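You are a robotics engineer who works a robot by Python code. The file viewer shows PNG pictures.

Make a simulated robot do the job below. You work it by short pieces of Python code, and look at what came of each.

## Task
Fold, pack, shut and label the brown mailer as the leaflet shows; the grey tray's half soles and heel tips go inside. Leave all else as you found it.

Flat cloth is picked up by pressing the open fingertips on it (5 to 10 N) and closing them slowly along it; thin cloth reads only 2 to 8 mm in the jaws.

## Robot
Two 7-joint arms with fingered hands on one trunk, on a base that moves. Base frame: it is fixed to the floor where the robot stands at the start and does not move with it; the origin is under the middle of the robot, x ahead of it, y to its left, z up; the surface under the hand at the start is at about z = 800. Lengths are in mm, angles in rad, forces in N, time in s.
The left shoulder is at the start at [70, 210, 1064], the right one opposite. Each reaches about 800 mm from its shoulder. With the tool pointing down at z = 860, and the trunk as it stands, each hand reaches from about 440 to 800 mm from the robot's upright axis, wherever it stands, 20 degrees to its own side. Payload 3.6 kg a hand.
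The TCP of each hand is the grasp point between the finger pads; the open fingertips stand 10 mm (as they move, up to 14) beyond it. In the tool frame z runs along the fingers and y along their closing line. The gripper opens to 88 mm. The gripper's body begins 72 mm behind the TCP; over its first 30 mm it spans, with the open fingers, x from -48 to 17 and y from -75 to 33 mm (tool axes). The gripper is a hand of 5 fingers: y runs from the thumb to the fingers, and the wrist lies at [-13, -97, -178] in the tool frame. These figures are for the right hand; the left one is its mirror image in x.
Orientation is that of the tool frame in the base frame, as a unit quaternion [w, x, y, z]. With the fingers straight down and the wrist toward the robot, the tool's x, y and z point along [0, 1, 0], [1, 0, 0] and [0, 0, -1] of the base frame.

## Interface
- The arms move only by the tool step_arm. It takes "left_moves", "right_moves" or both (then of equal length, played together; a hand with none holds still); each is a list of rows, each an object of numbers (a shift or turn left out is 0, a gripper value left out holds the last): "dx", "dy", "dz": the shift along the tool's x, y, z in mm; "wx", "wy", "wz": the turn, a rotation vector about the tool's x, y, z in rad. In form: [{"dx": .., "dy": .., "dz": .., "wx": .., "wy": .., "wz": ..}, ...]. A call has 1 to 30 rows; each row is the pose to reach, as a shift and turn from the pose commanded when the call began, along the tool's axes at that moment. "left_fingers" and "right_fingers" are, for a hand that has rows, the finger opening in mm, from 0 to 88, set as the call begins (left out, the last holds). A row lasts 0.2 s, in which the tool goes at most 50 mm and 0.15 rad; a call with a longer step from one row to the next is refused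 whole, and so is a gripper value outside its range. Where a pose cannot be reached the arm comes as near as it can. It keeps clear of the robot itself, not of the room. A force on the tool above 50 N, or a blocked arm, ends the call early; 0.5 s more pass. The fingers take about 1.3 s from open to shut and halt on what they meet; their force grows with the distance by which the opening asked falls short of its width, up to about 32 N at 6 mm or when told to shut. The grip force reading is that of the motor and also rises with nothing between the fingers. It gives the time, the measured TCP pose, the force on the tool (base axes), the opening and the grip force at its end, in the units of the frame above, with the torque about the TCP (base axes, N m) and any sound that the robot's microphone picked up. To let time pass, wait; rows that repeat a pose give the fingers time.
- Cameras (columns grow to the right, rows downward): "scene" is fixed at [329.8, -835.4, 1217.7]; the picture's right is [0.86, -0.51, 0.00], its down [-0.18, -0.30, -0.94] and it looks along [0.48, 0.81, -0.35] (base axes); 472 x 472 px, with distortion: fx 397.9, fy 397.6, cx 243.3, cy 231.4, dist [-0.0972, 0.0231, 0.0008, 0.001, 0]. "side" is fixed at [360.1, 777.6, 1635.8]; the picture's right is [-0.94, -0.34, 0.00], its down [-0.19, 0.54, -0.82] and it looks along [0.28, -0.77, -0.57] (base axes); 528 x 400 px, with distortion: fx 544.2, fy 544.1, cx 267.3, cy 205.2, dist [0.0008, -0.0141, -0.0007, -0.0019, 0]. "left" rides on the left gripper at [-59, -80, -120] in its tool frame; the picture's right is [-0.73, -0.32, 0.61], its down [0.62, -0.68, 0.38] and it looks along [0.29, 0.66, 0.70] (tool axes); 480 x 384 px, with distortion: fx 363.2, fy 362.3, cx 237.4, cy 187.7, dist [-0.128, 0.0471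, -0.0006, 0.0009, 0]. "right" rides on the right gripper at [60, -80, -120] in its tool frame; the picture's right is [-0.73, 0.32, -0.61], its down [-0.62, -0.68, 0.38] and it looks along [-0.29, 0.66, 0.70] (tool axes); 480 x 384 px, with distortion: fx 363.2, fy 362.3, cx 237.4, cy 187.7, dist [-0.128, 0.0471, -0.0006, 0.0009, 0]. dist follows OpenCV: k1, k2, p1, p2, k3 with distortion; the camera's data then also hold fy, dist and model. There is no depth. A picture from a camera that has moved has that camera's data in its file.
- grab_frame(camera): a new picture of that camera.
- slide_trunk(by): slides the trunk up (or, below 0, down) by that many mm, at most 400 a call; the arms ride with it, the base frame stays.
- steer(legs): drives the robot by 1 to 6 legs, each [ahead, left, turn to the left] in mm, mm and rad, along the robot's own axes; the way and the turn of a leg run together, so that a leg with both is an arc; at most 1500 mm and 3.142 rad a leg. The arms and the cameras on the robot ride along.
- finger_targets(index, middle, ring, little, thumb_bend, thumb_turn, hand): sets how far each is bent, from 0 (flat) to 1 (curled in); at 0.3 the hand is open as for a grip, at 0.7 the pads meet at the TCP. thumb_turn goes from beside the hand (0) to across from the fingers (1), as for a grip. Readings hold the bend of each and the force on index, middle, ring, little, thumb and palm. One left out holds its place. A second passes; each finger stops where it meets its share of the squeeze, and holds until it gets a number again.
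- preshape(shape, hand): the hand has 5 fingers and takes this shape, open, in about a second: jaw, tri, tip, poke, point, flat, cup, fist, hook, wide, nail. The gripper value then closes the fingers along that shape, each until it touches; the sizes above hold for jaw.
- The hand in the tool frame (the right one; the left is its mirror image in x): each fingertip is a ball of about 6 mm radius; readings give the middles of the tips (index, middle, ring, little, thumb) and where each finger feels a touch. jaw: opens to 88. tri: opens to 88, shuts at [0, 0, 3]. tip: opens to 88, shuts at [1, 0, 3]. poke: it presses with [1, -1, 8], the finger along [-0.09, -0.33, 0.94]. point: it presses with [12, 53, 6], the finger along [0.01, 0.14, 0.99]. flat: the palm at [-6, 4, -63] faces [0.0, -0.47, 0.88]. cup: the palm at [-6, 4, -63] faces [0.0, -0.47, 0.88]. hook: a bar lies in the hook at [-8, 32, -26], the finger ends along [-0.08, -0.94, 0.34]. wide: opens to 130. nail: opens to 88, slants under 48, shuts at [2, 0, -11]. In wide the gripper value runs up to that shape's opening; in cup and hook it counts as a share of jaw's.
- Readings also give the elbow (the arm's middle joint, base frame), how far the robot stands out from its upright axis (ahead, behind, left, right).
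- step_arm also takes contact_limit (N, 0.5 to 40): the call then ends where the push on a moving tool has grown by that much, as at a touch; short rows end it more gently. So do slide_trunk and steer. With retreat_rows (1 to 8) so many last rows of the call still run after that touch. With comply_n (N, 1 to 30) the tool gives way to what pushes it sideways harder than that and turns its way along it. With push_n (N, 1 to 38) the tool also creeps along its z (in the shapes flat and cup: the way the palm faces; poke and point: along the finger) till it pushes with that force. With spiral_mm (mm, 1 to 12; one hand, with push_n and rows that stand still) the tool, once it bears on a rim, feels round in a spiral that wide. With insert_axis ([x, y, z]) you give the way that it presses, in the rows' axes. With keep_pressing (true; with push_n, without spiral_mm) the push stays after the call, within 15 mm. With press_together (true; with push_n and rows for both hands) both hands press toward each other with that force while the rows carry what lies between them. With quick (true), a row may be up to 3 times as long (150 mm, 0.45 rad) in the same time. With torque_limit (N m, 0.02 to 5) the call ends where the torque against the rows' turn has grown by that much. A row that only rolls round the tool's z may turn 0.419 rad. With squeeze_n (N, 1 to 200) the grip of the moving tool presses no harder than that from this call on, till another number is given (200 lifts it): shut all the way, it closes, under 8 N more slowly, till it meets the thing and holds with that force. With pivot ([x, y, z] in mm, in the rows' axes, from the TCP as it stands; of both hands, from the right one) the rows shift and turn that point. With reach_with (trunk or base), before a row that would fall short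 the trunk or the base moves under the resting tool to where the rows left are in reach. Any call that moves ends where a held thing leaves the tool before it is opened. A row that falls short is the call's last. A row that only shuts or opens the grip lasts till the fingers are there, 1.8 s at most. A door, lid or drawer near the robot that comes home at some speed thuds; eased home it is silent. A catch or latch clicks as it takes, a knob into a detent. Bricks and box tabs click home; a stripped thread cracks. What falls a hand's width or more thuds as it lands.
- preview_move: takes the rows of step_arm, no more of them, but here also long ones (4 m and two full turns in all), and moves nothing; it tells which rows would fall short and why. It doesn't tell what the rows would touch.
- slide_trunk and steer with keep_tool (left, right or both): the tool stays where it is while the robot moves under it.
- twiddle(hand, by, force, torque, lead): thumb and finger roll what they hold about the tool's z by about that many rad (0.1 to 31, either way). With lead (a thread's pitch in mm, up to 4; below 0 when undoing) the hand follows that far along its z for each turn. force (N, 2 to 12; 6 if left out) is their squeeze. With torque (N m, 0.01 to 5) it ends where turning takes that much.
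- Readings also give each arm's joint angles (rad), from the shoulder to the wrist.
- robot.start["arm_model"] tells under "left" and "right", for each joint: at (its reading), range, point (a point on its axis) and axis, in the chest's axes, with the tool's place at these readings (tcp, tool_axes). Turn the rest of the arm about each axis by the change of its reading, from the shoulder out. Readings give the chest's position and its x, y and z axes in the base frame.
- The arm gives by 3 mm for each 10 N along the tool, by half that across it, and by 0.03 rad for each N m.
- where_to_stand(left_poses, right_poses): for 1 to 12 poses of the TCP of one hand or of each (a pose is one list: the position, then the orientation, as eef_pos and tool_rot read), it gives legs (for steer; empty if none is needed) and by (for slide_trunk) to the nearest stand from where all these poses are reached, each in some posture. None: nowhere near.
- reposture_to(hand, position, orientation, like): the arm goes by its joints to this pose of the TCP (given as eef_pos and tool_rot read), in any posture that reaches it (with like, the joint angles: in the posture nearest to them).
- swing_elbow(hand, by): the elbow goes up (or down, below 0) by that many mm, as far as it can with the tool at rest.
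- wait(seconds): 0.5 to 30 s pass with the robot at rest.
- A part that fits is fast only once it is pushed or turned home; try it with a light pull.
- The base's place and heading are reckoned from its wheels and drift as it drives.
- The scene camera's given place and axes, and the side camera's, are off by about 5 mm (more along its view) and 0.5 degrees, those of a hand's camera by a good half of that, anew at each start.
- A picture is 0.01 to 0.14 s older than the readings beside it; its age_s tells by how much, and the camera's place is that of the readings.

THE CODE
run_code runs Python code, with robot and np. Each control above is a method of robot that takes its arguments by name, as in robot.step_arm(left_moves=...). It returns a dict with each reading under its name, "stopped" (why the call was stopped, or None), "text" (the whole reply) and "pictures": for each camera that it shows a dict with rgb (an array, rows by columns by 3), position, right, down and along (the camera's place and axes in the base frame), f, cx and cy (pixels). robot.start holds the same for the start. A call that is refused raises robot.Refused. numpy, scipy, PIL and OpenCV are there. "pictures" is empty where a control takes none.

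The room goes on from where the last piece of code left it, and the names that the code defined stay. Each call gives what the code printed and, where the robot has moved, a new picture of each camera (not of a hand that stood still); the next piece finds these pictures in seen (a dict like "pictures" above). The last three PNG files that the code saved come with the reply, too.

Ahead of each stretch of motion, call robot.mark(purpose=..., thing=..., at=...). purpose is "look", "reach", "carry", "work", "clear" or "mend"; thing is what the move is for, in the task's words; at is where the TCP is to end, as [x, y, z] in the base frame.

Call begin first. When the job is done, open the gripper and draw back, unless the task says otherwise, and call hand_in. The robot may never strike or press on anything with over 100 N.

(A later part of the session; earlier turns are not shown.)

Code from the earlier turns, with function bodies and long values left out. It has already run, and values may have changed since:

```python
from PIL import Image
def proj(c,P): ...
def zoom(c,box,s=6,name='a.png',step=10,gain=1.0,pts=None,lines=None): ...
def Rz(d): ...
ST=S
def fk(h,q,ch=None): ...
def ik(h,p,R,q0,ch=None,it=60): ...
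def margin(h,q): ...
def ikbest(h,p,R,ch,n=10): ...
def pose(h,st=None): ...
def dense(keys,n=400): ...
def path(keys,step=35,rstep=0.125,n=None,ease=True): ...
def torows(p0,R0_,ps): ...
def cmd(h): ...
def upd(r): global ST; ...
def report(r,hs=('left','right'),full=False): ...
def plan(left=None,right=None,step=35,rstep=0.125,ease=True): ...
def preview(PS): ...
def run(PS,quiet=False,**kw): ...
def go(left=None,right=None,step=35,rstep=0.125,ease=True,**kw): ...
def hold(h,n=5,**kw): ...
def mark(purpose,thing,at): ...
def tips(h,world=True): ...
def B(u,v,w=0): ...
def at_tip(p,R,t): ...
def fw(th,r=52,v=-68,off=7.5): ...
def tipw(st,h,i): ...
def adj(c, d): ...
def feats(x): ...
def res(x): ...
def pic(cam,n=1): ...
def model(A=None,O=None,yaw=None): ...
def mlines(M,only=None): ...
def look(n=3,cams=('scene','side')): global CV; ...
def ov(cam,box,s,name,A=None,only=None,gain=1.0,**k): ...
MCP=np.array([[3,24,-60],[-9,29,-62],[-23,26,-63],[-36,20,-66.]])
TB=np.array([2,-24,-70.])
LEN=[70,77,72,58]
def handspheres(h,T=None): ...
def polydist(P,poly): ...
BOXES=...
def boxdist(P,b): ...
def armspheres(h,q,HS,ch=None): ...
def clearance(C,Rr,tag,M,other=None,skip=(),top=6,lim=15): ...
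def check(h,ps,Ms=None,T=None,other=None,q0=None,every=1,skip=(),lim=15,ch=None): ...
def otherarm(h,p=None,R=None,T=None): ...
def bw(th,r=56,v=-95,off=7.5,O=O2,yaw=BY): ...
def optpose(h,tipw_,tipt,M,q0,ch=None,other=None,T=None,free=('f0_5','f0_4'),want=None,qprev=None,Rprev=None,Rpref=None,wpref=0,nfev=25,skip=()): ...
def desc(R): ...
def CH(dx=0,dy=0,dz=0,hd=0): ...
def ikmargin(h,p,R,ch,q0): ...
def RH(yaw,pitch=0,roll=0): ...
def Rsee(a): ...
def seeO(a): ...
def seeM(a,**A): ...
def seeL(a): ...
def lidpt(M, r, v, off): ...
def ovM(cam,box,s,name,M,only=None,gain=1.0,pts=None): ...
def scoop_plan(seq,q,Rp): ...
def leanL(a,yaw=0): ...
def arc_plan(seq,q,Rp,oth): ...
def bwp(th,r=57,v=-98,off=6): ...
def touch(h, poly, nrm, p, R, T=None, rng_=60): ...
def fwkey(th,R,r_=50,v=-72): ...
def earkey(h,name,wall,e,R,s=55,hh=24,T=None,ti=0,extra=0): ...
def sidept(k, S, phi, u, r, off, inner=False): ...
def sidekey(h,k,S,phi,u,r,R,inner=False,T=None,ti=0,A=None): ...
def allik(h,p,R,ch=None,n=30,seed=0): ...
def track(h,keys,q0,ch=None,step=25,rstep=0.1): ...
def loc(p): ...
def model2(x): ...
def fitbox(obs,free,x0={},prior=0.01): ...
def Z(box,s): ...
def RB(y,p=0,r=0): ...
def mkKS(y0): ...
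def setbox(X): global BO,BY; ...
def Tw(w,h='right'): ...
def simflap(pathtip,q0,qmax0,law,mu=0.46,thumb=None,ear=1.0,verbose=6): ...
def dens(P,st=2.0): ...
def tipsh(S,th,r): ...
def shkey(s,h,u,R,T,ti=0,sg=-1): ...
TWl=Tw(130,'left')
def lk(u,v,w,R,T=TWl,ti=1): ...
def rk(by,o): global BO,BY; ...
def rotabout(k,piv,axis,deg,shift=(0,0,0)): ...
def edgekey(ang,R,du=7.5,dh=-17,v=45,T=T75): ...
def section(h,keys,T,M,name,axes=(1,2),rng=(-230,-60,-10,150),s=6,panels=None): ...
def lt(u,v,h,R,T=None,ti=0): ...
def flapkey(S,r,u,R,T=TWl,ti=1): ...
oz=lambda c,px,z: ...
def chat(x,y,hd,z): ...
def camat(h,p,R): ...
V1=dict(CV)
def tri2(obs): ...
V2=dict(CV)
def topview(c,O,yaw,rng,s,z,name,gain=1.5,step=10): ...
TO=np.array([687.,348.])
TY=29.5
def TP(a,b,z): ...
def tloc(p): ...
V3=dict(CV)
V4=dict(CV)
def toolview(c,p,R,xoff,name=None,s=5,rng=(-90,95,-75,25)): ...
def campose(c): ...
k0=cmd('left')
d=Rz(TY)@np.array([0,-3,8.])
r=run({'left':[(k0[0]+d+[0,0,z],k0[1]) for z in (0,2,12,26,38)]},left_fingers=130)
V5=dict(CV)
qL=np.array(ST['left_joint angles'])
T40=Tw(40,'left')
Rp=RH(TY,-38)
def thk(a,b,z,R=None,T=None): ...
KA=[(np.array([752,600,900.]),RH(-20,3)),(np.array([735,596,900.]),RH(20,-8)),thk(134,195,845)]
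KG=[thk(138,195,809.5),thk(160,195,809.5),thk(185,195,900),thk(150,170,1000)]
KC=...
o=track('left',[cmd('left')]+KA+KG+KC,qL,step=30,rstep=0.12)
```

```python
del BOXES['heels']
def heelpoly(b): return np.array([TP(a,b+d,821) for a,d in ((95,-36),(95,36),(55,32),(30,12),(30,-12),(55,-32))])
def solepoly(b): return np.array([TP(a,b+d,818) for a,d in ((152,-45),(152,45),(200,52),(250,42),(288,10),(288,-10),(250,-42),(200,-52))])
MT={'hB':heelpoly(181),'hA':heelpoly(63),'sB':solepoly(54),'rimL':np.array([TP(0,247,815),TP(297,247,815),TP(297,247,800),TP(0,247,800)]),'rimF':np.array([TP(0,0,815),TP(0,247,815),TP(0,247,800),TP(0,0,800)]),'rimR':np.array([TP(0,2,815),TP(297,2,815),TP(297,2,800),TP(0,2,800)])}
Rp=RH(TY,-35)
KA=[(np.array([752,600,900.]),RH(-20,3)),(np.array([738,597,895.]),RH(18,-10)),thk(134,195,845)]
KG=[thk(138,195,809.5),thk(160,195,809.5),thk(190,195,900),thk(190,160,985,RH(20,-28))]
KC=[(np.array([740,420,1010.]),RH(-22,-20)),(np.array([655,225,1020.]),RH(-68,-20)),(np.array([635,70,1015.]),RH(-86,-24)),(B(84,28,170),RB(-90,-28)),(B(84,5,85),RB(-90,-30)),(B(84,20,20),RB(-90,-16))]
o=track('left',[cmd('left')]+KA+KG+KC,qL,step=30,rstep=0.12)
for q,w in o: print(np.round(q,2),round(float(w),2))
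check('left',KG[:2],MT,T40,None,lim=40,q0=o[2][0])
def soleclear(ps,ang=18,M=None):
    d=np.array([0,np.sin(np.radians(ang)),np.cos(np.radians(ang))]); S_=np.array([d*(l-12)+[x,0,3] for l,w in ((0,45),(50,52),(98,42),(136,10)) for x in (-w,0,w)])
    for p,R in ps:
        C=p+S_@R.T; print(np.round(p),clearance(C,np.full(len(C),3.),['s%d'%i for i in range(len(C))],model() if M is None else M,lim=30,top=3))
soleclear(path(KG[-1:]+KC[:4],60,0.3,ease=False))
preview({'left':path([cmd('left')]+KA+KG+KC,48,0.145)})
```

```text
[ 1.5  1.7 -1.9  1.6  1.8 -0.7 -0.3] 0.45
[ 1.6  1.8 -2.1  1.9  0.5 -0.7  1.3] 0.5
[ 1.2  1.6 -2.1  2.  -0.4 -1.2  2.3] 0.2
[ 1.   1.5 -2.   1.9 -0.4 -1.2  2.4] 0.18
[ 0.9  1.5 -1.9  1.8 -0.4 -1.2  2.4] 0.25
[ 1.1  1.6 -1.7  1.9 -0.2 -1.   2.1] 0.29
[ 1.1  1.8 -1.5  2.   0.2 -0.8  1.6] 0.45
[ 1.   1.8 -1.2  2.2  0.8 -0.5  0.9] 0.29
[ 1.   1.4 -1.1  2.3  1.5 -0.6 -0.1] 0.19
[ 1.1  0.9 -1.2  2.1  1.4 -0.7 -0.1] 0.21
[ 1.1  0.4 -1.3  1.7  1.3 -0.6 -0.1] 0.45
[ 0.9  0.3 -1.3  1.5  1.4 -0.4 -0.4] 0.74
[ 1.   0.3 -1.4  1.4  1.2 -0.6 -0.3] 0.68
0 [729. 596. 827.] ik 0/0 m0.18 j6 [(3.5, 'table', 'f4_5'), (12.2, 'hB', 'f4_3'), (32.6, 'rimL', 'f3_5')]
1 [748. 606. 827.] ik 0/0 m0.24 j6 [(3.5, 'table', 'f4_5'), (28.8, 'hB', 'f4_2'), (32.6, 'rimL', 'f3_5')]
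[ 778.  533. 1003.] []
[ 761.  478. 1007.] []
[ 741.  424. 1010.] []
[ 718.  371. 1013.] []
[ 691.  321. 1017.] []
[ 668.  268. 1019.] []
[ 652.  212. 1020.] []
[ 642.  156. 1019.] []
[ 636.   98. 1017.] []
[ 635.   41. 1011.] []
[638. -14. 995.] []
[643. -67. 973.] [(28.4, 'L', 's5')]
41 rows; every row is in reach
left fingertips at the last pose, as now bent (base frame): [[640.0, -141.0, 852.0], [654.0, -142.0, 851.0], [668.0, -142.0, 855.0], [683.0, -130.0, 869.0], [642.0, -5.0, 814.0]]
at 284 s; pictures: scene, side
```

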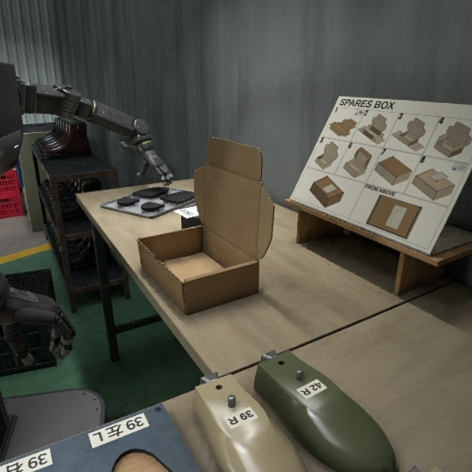

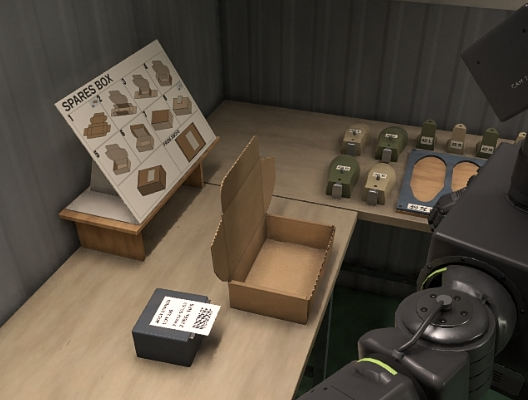

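```python
mark('mend','first half sole: come at its straight end for a top-and-bottom pinch',KG[1][0])
r=go(left=KA,step=35,rstep=0.14,left_fingers=40)
T40=np.array(ST['left_fingertips']); print(T40.round(1).tolist(),[np.round(tloc(t),1) for t in tips('left')])
look(8,('scene','left')); V6=dict(CV)
zoom(CV['left'],(0,0,480,384),2.2,'b.png',gain=1.8,pts=np.array([TP(152.5,151,818.6),TP(152,242,818.6),TP(151,97.5,818.6),TP(151,7,818.6)]))
```

```text
t 287.5 stopped None [] {"left joints allow a turn about the tool's z of": [4.189, -0.175]}
  left [723.7, 592.6, 861.8] F [-0.3, 0.4, 0.1] w 40.5 ff [0.0, 0.0, 0.0, 0.0, 0.0, 0.1]  err [-1.5 -1.1 -0.7] 0.1deg q [1.46, 1.6, -2.35, 2.0, -0.37, -1.23, 2.3]
[[-5.2, 26.2, 2.5], [9.1, 26.3, 3.2], [23.1, 25.8, -0.2], [34.7, 27.7, -10.0], [0.0, -27.1, 1.4]] [array([175.3, 189.6, 874.8]), array([175.8, 203.9, 874.3]), array([173.4, 217.9, 876.8]), array([169.3, 229.5, 885.9]), array([131. , 194.8, 845.1])]
at 288 s; pictures: scene, left, side, b.png
```

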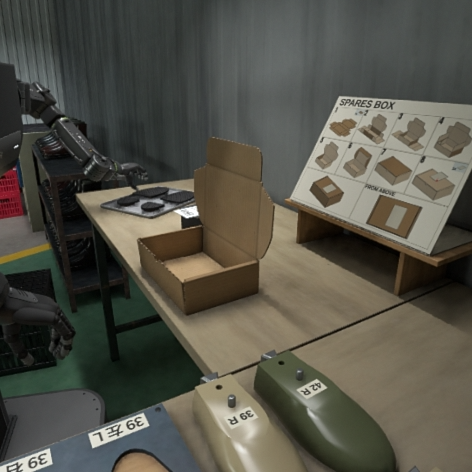

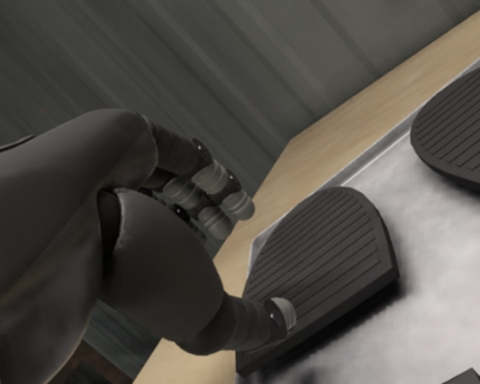

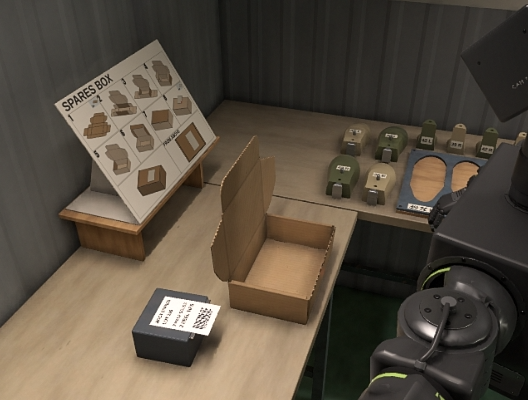

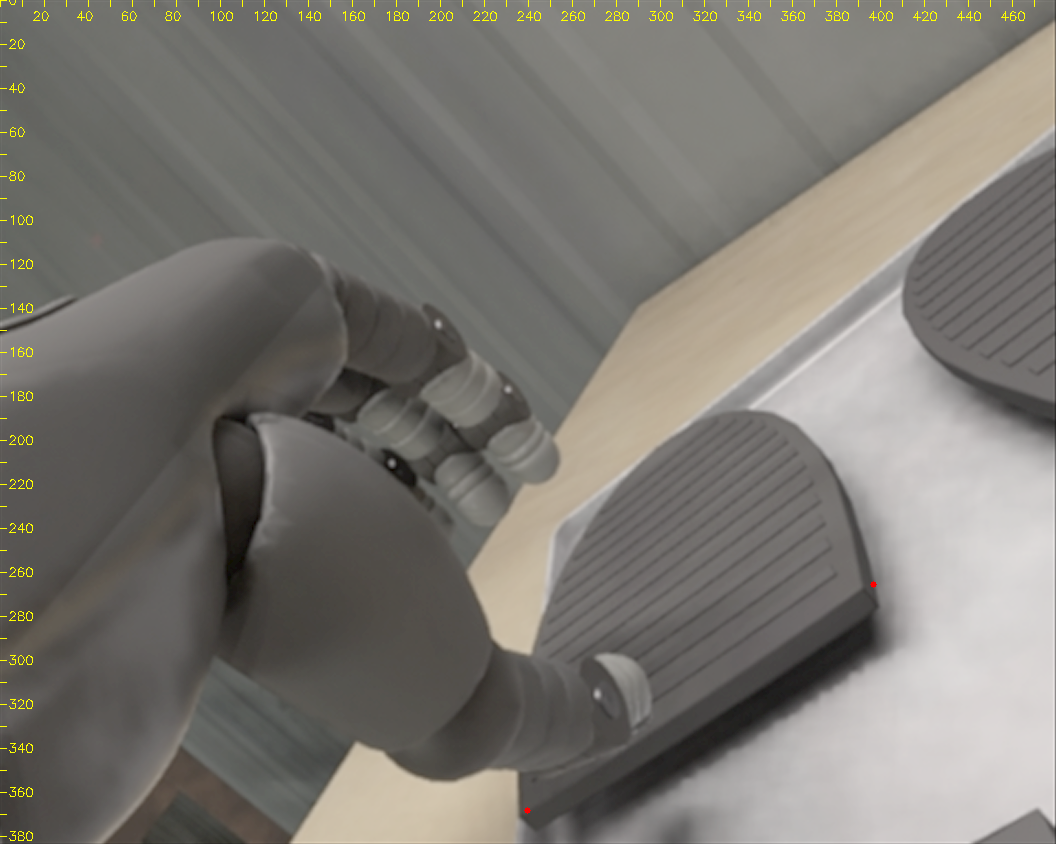

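```python
KG=[thk(139,195,811),thk(143,195,809.8),thk(163,195,809.8)]
P=path([cmd('left'),KG[0]],14,0.1,n=3,ease=False)+path(KG,7,0.1,n=4,ease=False)
r=run({'left':P})
print([np.round(tloc(t),1) for t in tips('left')])
look(4,('scene','left'))
zoom(CV['left'],(120,60,480,384),2.8,'b.png',gain=1.8,pts=np.array([TP(152.5,151,818.6),TP(152,242,818.6),TP(151,97.5,818.6),TP(151,7,818.6)]))
```

```text
t 289.4 stopped None [] {'left_touch': [None, None, None, None, [-2.7, -27.8, 9.1]], "left joints allow a turn about the tool's z of": [1.222, -0.524]}
  left [749.1, 605.7, 828.1] F [-0.9, -0.7, 5.8] w 40.4 ff [0.0, 0.0, 0.1, 0.0, 6.1, 0.1]  err [-2.4 -2.8  1.6] 0.2deg q [1.23, 1.47, -2.18, 1.81, -0.36, -1.17, 2.43]
[array([203.9, 188.5, 841. ]), array([204.4, 202.8, 840.5]), array([202. , 216.9, 842.9]), array([198. , 228.5, 852. ]), array([160.5, 194. , 811.1])]
at 289 s; pictures: scene, left, side, b.png
```

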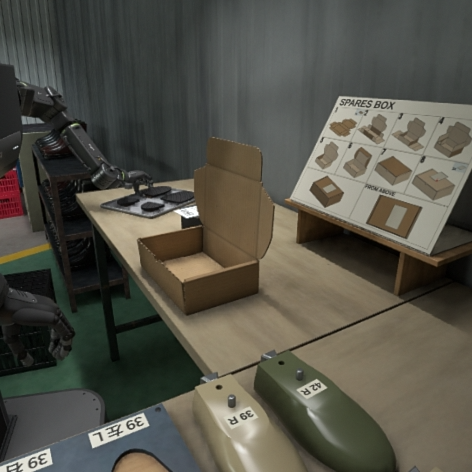

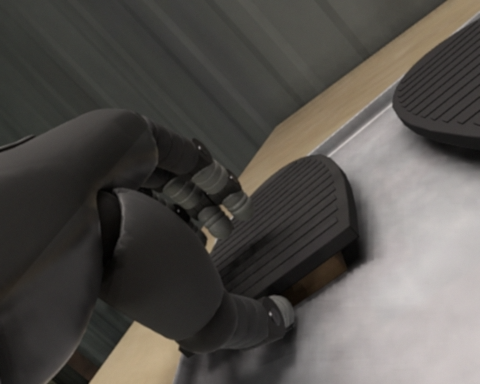

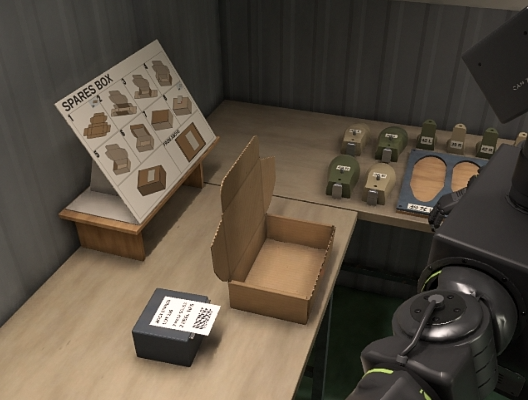

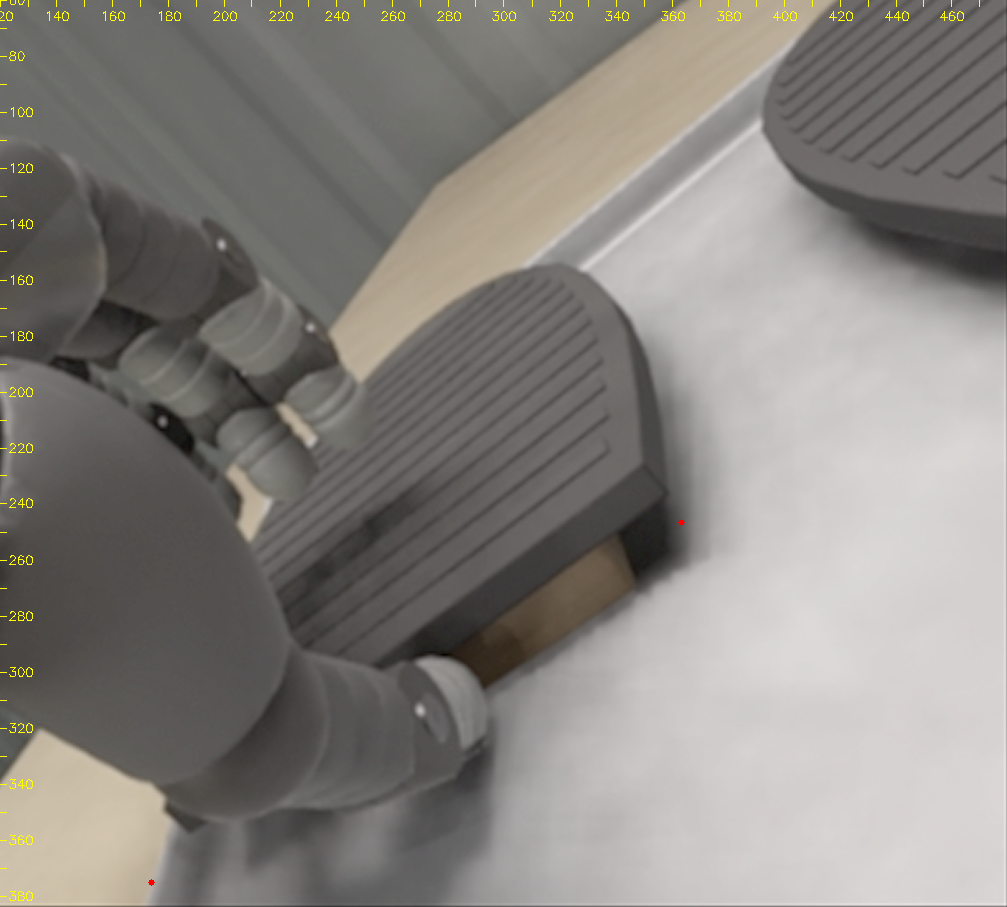

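```python
look(10,('left',)); V7=dict(CV); zz=Z((120,60),2.8); c=CV['left']
print('cam',tloc(c['position']))
for n,px,zs_ in (('top corner',zz(645,462),(818.6,821,824)),('bottom corner',zz(666,493),(812,814,817)),('block foot r',zz(637,586),(803,804.5)),('block foot l',zz(490,685),(803,804.5)),('toe',zz(545,266),(816,818.6)),('rim top',zz(660,150),(812,815)),('rim foot',zz(680,195),(803,804.5)),('edge l',zz(395,660),(818.6,821))):
    print(n,[tloc(oz(c,px,z)).round(1) for z in zs_])
zoom(c,(230,130,390,350),5,'a.png',gain=2.0)
```

```text
cam [ 48.3 135.  882. ]
top corner [array([169.5, 151.9, 818.6]), array([164.9, 151.3, 821. ]), array([159.2, 150.5, 824. ])]
bottom corner [array([171.5, 152.9, 812. ]), array([167.9, 152.4, 814. ]), array([162.7, 151.6, 817. ])]
block foot r [array([171.1, 164.5, 803. ]), array([168.8, 163.9, 804.5])]
block foot l [array([171.4, 191. , 803. ]), array([169.1, 189.9, 804.5])]
toe [array([281.9, 154.3, 816. ]), array([272.7, 153.5, 818.6])]
rim top [array([310.9, 115.5, 812. ]), array([299.6, 116.3, 815. ])]
rim foot [array([299.4, 119.4, 803. ]), array([294.6, 119.7, 804.5])]
edge l [array([165.5, 195.6, 818.6]), array([161. , 193.3, 821. ])]
at 289 s; pictures: a.png
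```

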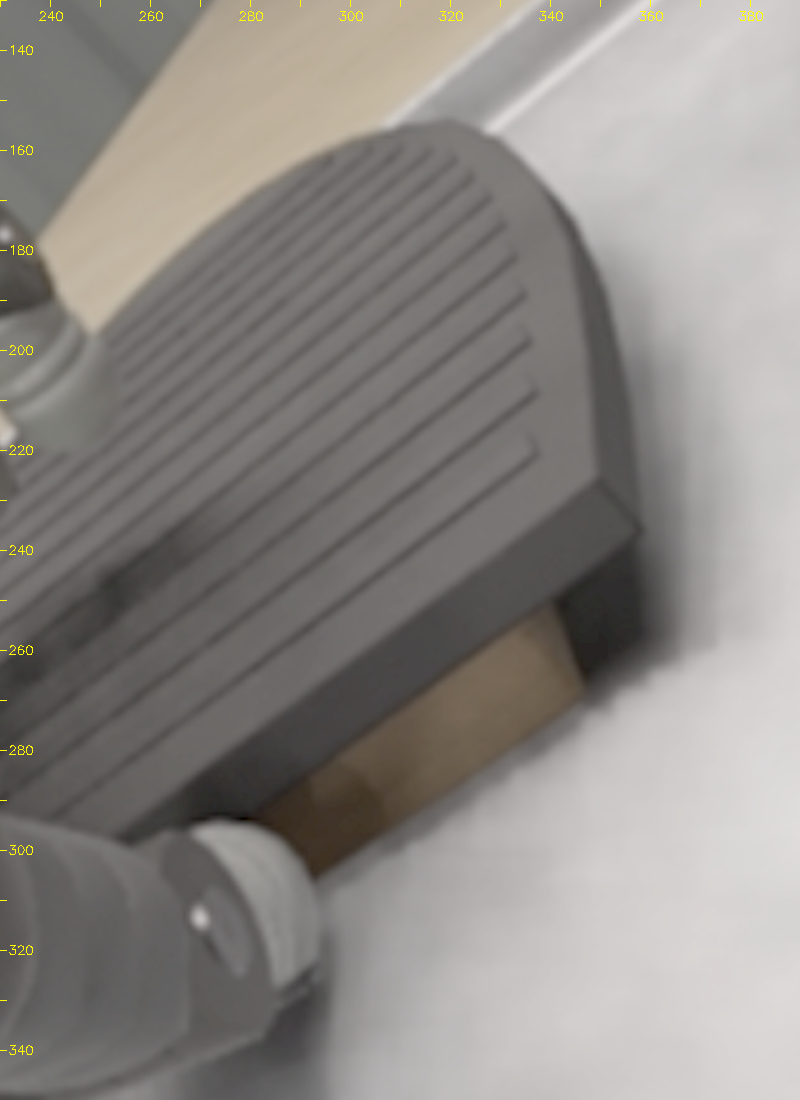

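```python
import inspect, linecache
look(3,('scene','side','left'))
for k in CV: print(k,CV[k]['rgb'].shape)
zoom(CV['left'],(0,0,480,384),2,'a.png',step=20,gain=1.3)
u=proj(CV['side'],[TP(150,125,810)]); print(u)
x,y=u[0].astype(int); zoom(CV['side'],(x-110,y-80,x+110,y+80),4.5,'b.png',gain=1.3)
zoom(CV['scene'],(0,0,472,472),2,'c.png',step=20,gain=1.2)
print(np.round([tloc(t) for t in tips('left')],1)); print(ST['left_fingertips']); print([k for k in ST if k.startswith('left')])
```

```text
scene (472, 472, 3)
side (400, 528, 3)
left (384, 480, 3)
[[ 67.6 534.1]]
[[203.9 188.5 841. ]
 [204.4 202.8 840.5]
 [202.  216.9 842.9]
 [198.  228.5 852. ]
 [160.5 194.  811.1]]
[[-5.2, 26.2, 2.5], [9.1, 26.3, 3.2], [23.1, 25.8, -0.2], [34.7, 27.7, -10.0], [0.3, -26.5, 2.2]]
['left_eef_pos', 'left_tool_rot', 'left_ft_force', 'left_ft_torque', 'left_width', 'left_finger_force', 'left_shape', 'left_bend', 'left_finger forces', 'left_fingertips', 'left_joint angles', 'left_elbow', "left joints allow a turn about the tool's z of", 'left_mean force', 'left_still pressing with', 'left_touch']
at 289 s; pictures: a.png, b.png, c.png
```

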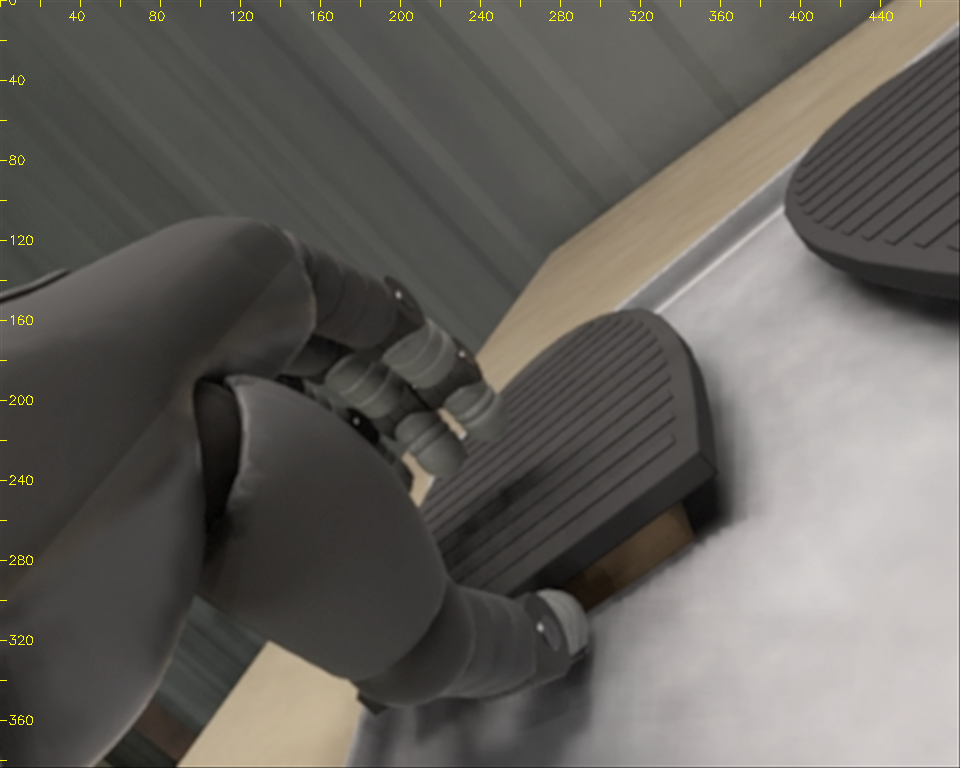

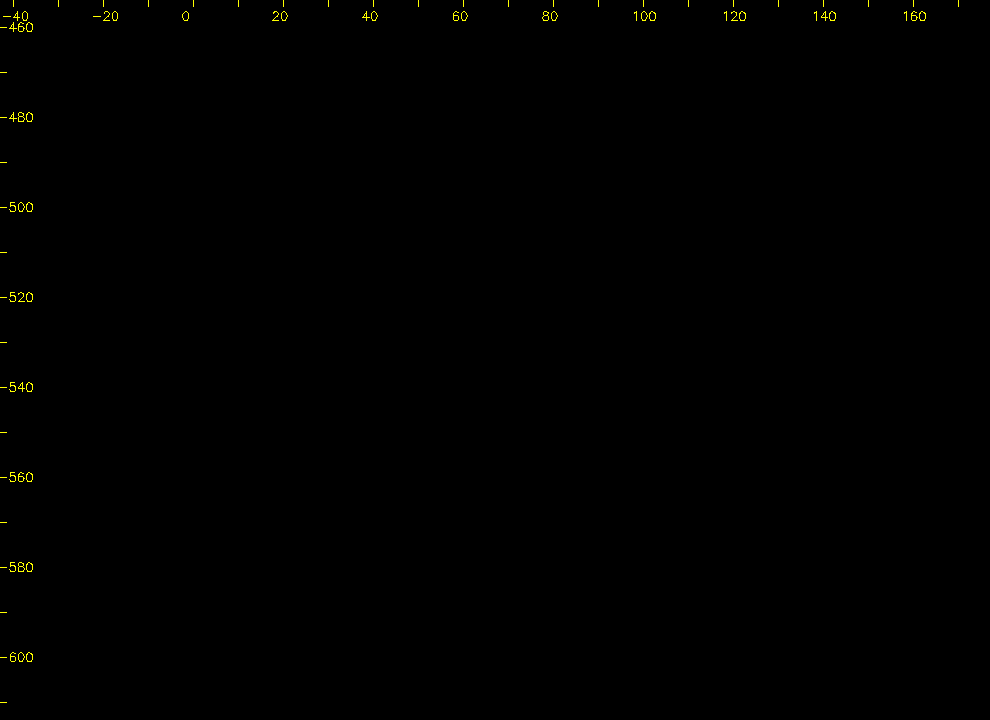

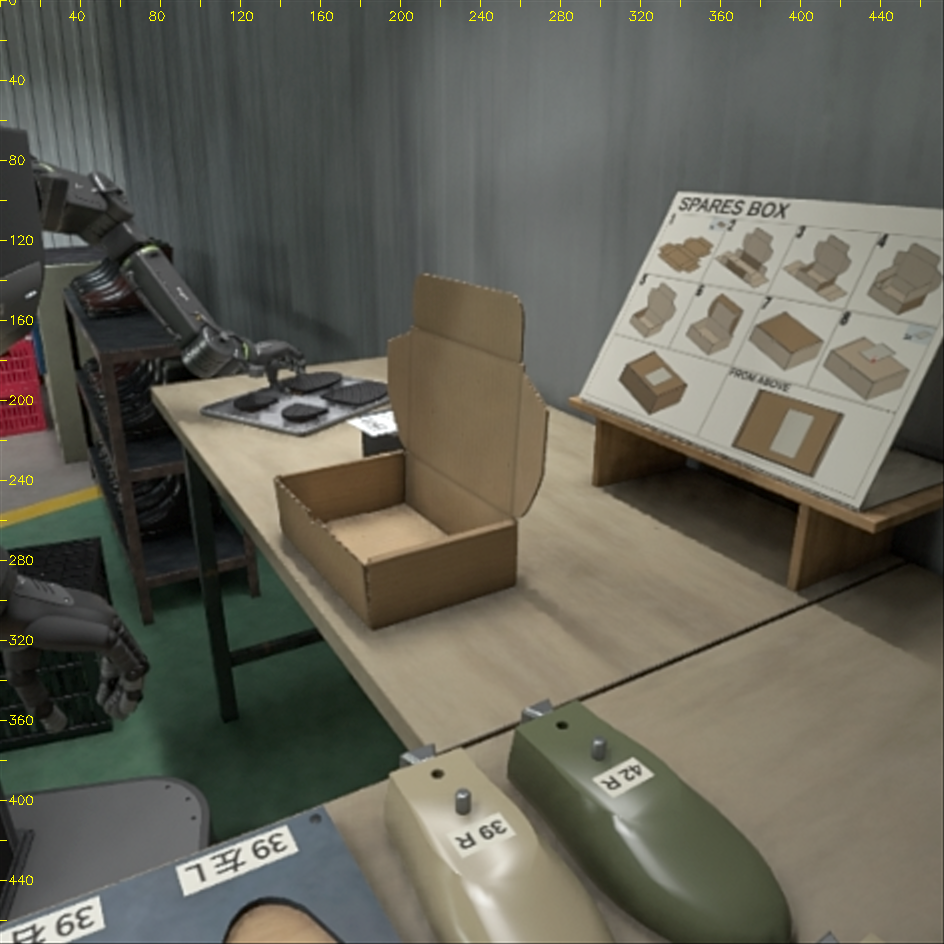

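```python
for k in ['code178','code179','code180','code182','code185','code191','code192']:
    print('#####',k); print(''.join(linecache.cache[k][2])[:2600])
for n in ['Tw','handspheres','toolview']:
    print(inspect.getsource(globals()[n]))
for w in (60,73,88,95,103,110,118,130): print(w,np.round(Tw(w,'left'),1).tolist())
print(TWl)
```

```text
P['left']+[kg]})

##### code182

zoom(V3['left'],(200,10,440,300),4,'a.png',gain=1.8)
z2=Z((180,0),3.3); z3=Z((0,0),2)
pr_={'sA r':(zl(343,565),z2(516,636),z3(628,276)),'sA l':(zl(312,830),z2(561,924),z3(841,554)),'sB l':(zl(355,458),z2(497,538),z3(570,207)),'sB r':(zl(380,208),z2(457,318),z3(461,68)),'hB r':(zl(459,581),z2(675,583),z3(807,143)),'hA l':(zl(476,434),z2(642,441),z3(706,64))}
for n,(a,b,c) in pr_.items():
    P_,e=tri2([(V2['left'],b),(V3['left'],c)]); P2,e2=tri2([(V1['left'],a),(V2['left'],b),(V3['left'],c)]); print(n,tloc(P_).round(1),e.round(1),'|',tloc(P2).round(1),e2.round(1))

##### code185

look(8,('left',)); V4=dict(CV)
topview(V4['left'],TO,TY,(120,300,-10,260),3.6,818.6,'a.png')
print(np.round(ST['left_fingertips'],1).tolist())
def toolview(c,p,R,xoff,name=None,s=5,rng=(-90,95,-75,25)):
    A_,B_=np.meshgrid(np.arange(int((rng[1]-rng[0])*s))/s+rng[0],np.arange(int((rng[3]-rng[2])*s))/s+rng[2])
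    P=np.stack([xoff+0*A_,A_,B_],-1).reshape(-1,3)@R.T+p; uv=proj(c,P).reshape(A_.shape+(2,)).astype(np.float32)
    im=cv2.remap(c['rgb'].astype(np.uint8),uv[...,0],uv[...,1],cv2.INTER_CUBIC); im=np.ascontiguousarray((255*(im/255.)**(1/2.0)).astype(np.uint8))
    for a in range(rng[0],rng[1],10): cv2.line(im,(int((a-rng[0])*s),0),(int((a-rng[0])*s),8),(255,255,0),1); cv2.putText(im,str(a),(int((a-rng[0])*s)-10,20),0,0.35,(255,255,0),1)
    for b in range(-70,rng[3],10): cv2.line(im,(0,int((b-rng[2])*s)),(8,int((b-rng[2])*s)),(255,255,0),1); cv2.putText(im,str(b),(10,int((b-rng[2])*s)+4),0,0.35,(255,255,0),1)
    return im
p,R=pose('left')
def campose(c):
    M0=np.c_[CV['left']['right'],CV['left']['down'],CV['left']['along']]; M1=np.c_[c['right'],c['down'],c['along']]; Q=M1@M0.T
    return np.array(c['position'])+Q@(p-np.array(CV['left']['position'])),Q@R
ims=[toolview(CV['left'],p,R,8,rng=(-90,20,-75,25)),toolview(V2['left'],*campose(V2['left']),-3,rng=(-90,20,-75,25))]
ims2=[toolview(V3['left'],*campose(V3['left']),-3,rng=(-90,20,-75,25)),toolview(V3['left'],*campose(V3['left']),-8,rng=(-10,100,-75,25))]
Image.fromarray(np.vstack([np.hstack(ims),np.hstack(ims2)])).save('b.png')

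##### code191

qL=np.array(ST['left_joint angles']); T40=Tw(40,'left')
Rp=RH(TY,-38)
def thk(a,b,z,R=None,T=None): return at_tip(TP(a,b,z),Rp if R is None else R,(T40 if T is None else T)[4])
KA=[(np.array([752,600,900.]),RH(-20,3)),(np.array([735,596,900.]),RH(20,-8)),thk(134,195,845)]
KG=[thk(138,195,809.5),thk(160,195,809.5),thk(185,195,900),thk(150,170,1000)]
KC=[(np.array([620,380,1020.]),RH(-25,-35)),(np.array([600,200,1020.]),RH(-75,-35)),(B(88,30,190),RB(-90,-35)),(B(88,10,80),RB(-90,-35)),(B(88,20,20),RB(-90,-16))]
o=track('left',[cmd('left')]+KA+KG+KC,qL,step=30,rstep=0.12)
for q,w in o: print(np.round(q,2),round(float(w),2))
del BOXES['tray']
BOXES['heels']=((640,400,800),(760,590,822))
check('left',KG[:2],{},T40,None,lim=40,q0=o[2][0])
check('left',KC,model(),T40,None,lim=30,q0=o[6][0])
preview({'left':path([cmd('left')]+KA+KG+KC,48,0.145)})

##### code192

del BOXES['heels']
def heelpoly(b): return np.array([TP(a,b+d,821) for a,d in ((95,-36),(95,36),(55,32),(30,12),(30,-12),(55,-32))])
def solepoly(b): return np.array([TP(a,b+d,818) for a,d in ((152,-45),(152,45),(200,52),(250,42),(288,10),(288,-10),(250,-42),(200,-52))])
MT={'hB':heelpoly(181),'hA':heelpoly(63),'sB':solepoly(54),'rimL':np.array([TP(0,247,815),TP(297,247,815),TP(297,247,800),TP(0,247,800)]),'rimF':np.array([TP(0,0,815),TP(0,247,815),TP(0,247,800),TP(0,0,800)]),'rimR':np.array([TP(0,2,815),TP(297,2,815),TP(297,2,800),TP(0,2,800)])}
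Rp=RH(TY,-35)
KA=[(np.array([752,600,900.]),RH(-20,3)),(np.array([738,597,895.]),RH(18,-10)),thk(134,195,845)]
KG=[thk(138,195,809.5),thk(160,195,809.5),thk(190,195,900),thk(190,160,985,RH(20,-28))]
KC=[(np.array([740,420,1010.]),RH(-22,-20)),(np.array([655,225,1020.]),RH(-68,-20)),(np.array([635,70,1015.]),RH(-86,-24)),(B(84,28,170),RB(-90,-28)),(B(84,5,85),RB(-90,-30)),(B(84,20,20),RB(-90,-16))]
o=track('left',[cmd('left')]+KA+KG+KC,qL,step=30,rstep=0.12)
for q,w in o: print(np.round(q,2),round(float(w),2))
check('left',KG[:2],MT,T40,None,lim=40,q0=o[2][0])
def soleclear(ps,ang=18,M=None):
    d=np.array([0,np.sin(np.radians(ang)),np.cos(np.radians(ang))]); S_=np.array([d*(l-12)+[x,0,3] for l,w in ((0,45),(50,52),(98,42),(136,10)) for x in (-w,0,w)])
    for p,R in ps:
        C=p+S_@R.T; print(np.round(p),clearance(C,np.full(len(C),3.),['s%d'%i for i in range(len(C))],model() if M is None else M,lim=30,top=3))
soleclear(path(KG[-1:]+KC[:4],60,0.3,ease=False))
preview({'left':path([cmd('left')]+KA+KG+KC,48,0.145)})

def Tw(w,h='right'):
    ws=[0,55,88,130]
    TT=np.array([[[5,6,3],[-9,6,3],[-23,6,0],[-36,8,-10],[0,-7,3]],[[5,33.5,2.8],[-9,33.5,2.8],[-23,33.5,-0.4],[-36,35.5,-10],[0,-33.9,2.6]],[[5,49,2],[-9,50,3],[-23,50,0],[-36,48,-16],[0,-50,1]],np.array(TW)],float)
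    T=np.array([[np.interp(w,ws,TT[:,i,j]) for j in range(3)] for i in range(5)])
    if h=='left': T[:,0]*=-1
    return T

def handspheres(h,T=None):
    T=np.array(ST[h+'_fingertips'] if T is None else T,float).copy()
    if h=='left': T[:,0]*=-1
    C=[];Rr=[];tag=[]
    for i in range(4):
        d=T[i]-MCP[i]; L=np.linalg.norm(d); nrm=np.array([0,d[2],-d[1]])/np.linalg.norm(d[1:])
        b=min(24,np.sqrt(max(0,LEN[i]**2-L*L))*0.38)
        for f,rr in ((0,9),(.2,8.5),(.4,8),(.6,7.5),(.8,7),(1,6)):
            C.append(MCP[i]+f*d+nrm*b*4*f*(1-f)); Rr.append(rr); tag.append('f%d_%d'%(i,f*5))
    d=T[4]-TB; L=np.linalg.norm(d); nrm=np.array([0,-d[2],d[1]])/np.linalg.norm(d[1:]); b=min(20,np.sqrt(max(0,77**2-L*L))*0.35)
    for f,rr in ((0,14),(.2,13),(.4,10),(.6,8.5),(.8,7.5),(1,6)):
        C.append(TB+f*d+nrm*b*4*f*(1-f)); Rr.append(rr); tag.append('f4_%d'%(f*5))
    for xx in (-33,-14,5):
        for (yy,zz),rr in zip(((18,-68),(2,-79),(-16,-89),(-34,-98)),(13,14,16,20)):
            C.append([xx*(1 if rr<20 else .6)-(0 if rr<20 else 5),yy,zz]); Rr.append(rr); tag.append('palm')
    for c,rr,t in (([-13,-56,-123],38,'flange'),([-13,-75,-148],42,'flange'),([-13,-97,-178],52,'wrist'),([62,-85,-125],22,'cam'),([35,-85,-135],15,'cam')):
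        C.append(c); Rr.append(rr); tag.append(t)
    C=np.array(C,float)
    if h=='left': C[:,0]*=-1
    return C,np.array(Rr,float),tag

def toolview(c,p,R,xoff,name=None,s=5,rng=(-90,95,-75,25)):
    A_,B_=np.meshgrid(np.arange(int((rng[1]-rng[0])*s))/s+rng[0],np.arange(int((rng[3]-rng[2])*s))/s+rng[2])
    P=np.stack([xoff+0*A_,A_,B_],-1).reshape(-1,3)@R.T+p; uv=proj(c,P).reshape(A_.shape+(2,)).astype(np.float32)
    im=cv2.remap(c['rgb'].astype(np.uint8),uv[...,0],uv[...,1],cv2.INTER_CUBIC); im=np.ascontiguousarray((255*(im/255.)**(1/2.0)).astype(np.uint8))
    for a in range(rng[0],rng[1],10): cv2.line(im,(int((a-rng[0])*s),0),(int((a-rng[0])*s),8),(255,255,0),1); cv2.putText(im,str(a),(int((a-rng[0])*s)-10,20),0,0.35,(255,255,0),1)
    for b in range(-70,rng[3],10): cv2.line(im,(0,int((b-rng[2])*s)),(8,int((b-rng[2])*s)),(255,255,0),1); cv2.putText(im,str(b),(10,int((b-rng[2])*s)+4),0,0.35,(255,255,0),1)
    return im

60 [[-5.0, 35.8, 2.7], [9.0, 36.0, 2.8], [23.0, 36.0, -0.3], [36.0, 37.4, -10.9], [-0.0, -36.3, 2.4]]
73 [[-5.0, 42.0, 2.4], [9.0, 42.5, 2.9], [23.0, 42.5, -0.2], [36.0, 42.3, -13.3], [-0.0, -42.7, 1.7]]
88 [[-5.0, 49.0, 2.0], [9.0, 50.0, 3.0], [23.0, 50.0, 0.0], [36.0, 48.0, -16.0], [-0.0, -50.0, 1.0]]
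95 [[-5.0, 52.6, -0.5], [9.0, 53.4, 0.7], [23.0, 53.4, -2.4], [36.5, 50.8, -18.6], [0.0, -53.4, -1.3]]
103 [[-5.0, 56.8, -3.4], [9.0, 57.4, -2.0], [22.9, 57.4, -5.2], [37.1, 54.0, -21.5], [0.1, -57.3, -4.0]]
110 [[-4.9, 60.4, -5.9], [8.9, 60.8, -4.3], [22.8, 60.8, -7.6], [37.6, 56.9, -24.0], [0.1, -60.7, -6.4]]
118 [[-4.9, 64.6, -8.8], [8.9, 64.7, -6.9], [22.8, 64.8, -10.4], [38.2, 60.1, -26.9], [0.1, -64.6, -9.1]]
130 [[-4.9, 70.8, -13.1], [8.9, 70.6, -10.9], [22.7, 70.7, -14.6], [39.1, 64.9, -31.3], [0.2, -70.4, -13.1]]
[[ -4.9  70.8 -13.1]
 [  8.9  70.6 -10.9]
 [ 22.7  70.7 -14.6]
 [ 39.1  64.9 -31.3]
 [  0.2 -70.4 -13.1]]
at 289 s; pictures: none, as the robot has not moved
```

```python
p,R=pose('left'); CV['left']=pic('left',3)
def campose(c,ref=None):
    ref=ref or CV['left']
    M0=np.c_[ref['right'],ref['down'],ref['along']]; M1=np.c_[c['right'],c['down'],c['along']]; Q=M1@M0.T
    return np.array(c['position'])+Q@(p-np.array(ref['position'])),Q@R
ims2=[toolview(V5['left'],*campose(V5['left']),-3,rng=(-90,20,-75,25)),toolview(V5['left'],*campose(V5['left']),-8,rng=(-10,100,-75,25))]
ims=[toolview(CV['left'],p,R,-3,rng=(-90,20,-75,25)),toolview(CV['left'],p,R,-8,rng=(-10,100,-75,25))]
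Image.fromarray(np.vstack([np.hstack(ims2),np.hstack(ims)])).save('a.png')
zoom(V5['left'],(0,0,480,384),2,'b.png',gain=1.8)
topview(CV['left'],TO,TY,(130,320,60,270),4.5,818.6,'c.png',gain=1.7)
```

```text
at 289 s; pictures: a.png, b.png, c.png
```

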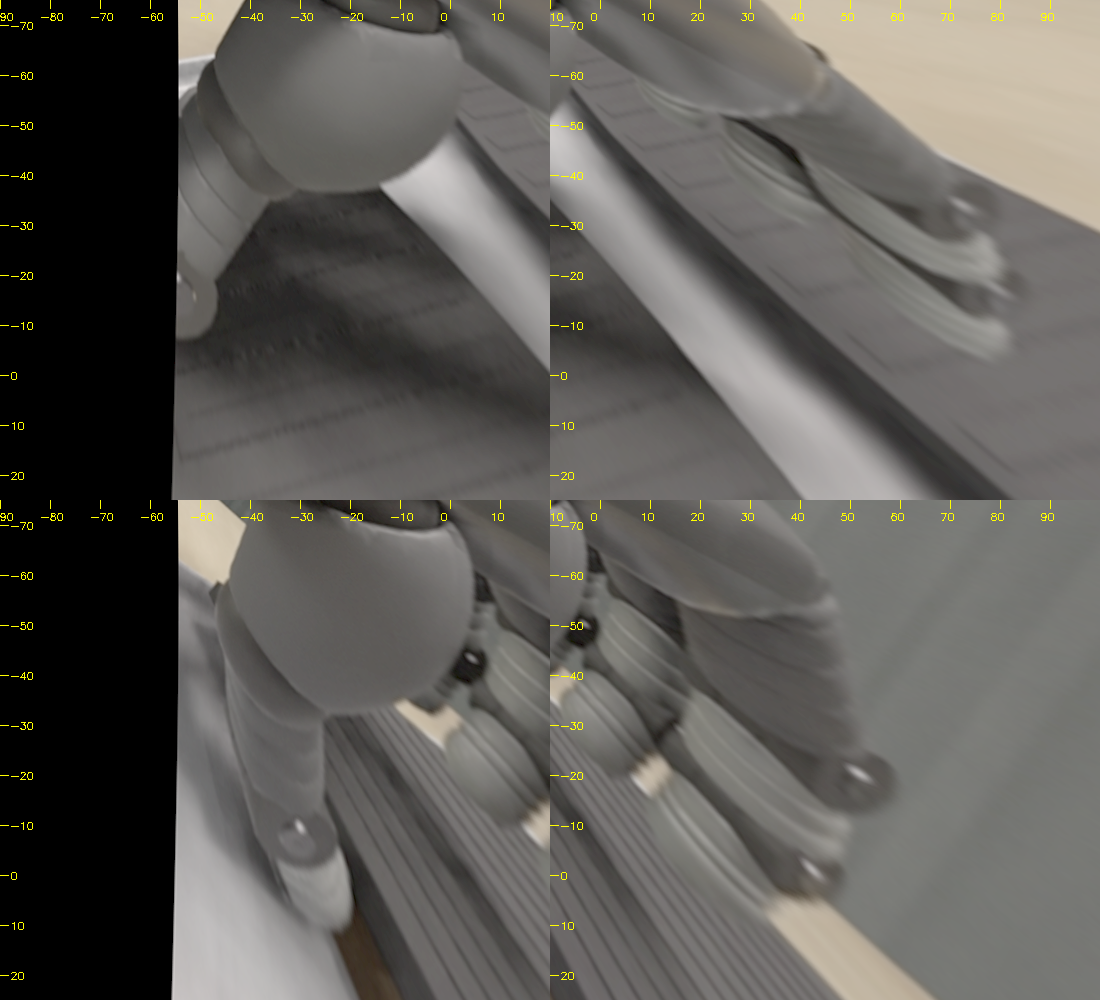

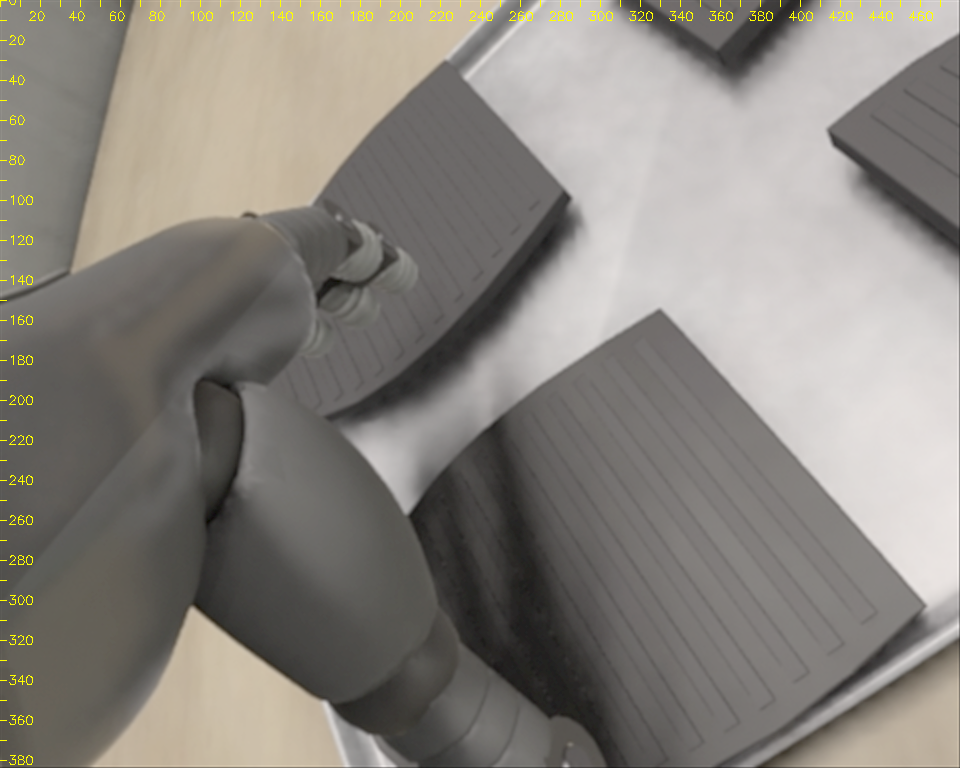

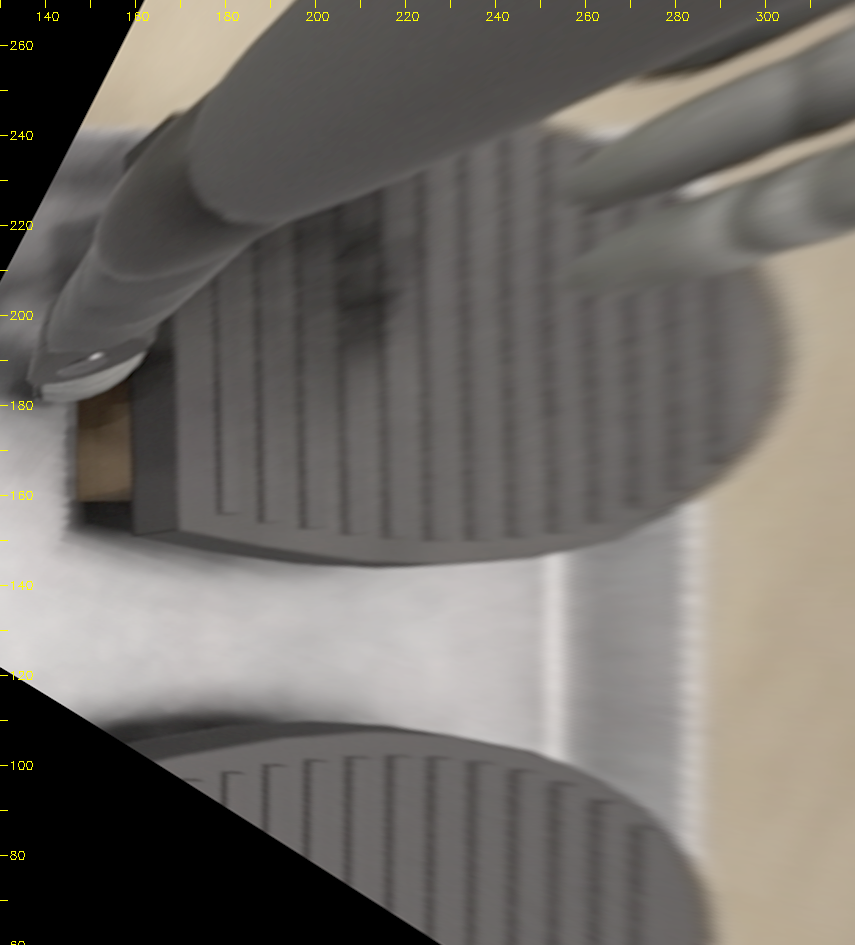

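```python
topview(V5['left'],TO,TY,(100,260,130,275),6,814,'a.png',gain=1.8)
topview(V5['left'],TO,TY,(100,300,-20,150),4.5,818.6,'b.png',gain=1.8)
topview(V2['left'],TO,TY,(-10,320,-20,275),3,814,'c.png',gain=1.8)
for n,V in (('V1',V1),('V2',V2),('V3',V3),('V5',V5),('now',CV)): print(n,tloc(V['left']['position']).round(1))
print(MCP,LEN,TB)
```

```text
V1 [-299.5  189.2 1221.4]
V2 [ -45.8  277.2 1121.4]
V3 [140.3 254.3 992.4]
V5 [148.5 249.7 985.9]
now [ 48.3 135.  882. ]
[[  3.  24. -60.]
 [ -9.  29. -62.]
 [-23.  26. -63.]
 [-36.  20. -66.]] [70, 77, 72, 58] [  2. -24. -70.]
at 289 s; pictures: a.png, b.png, c.png
```

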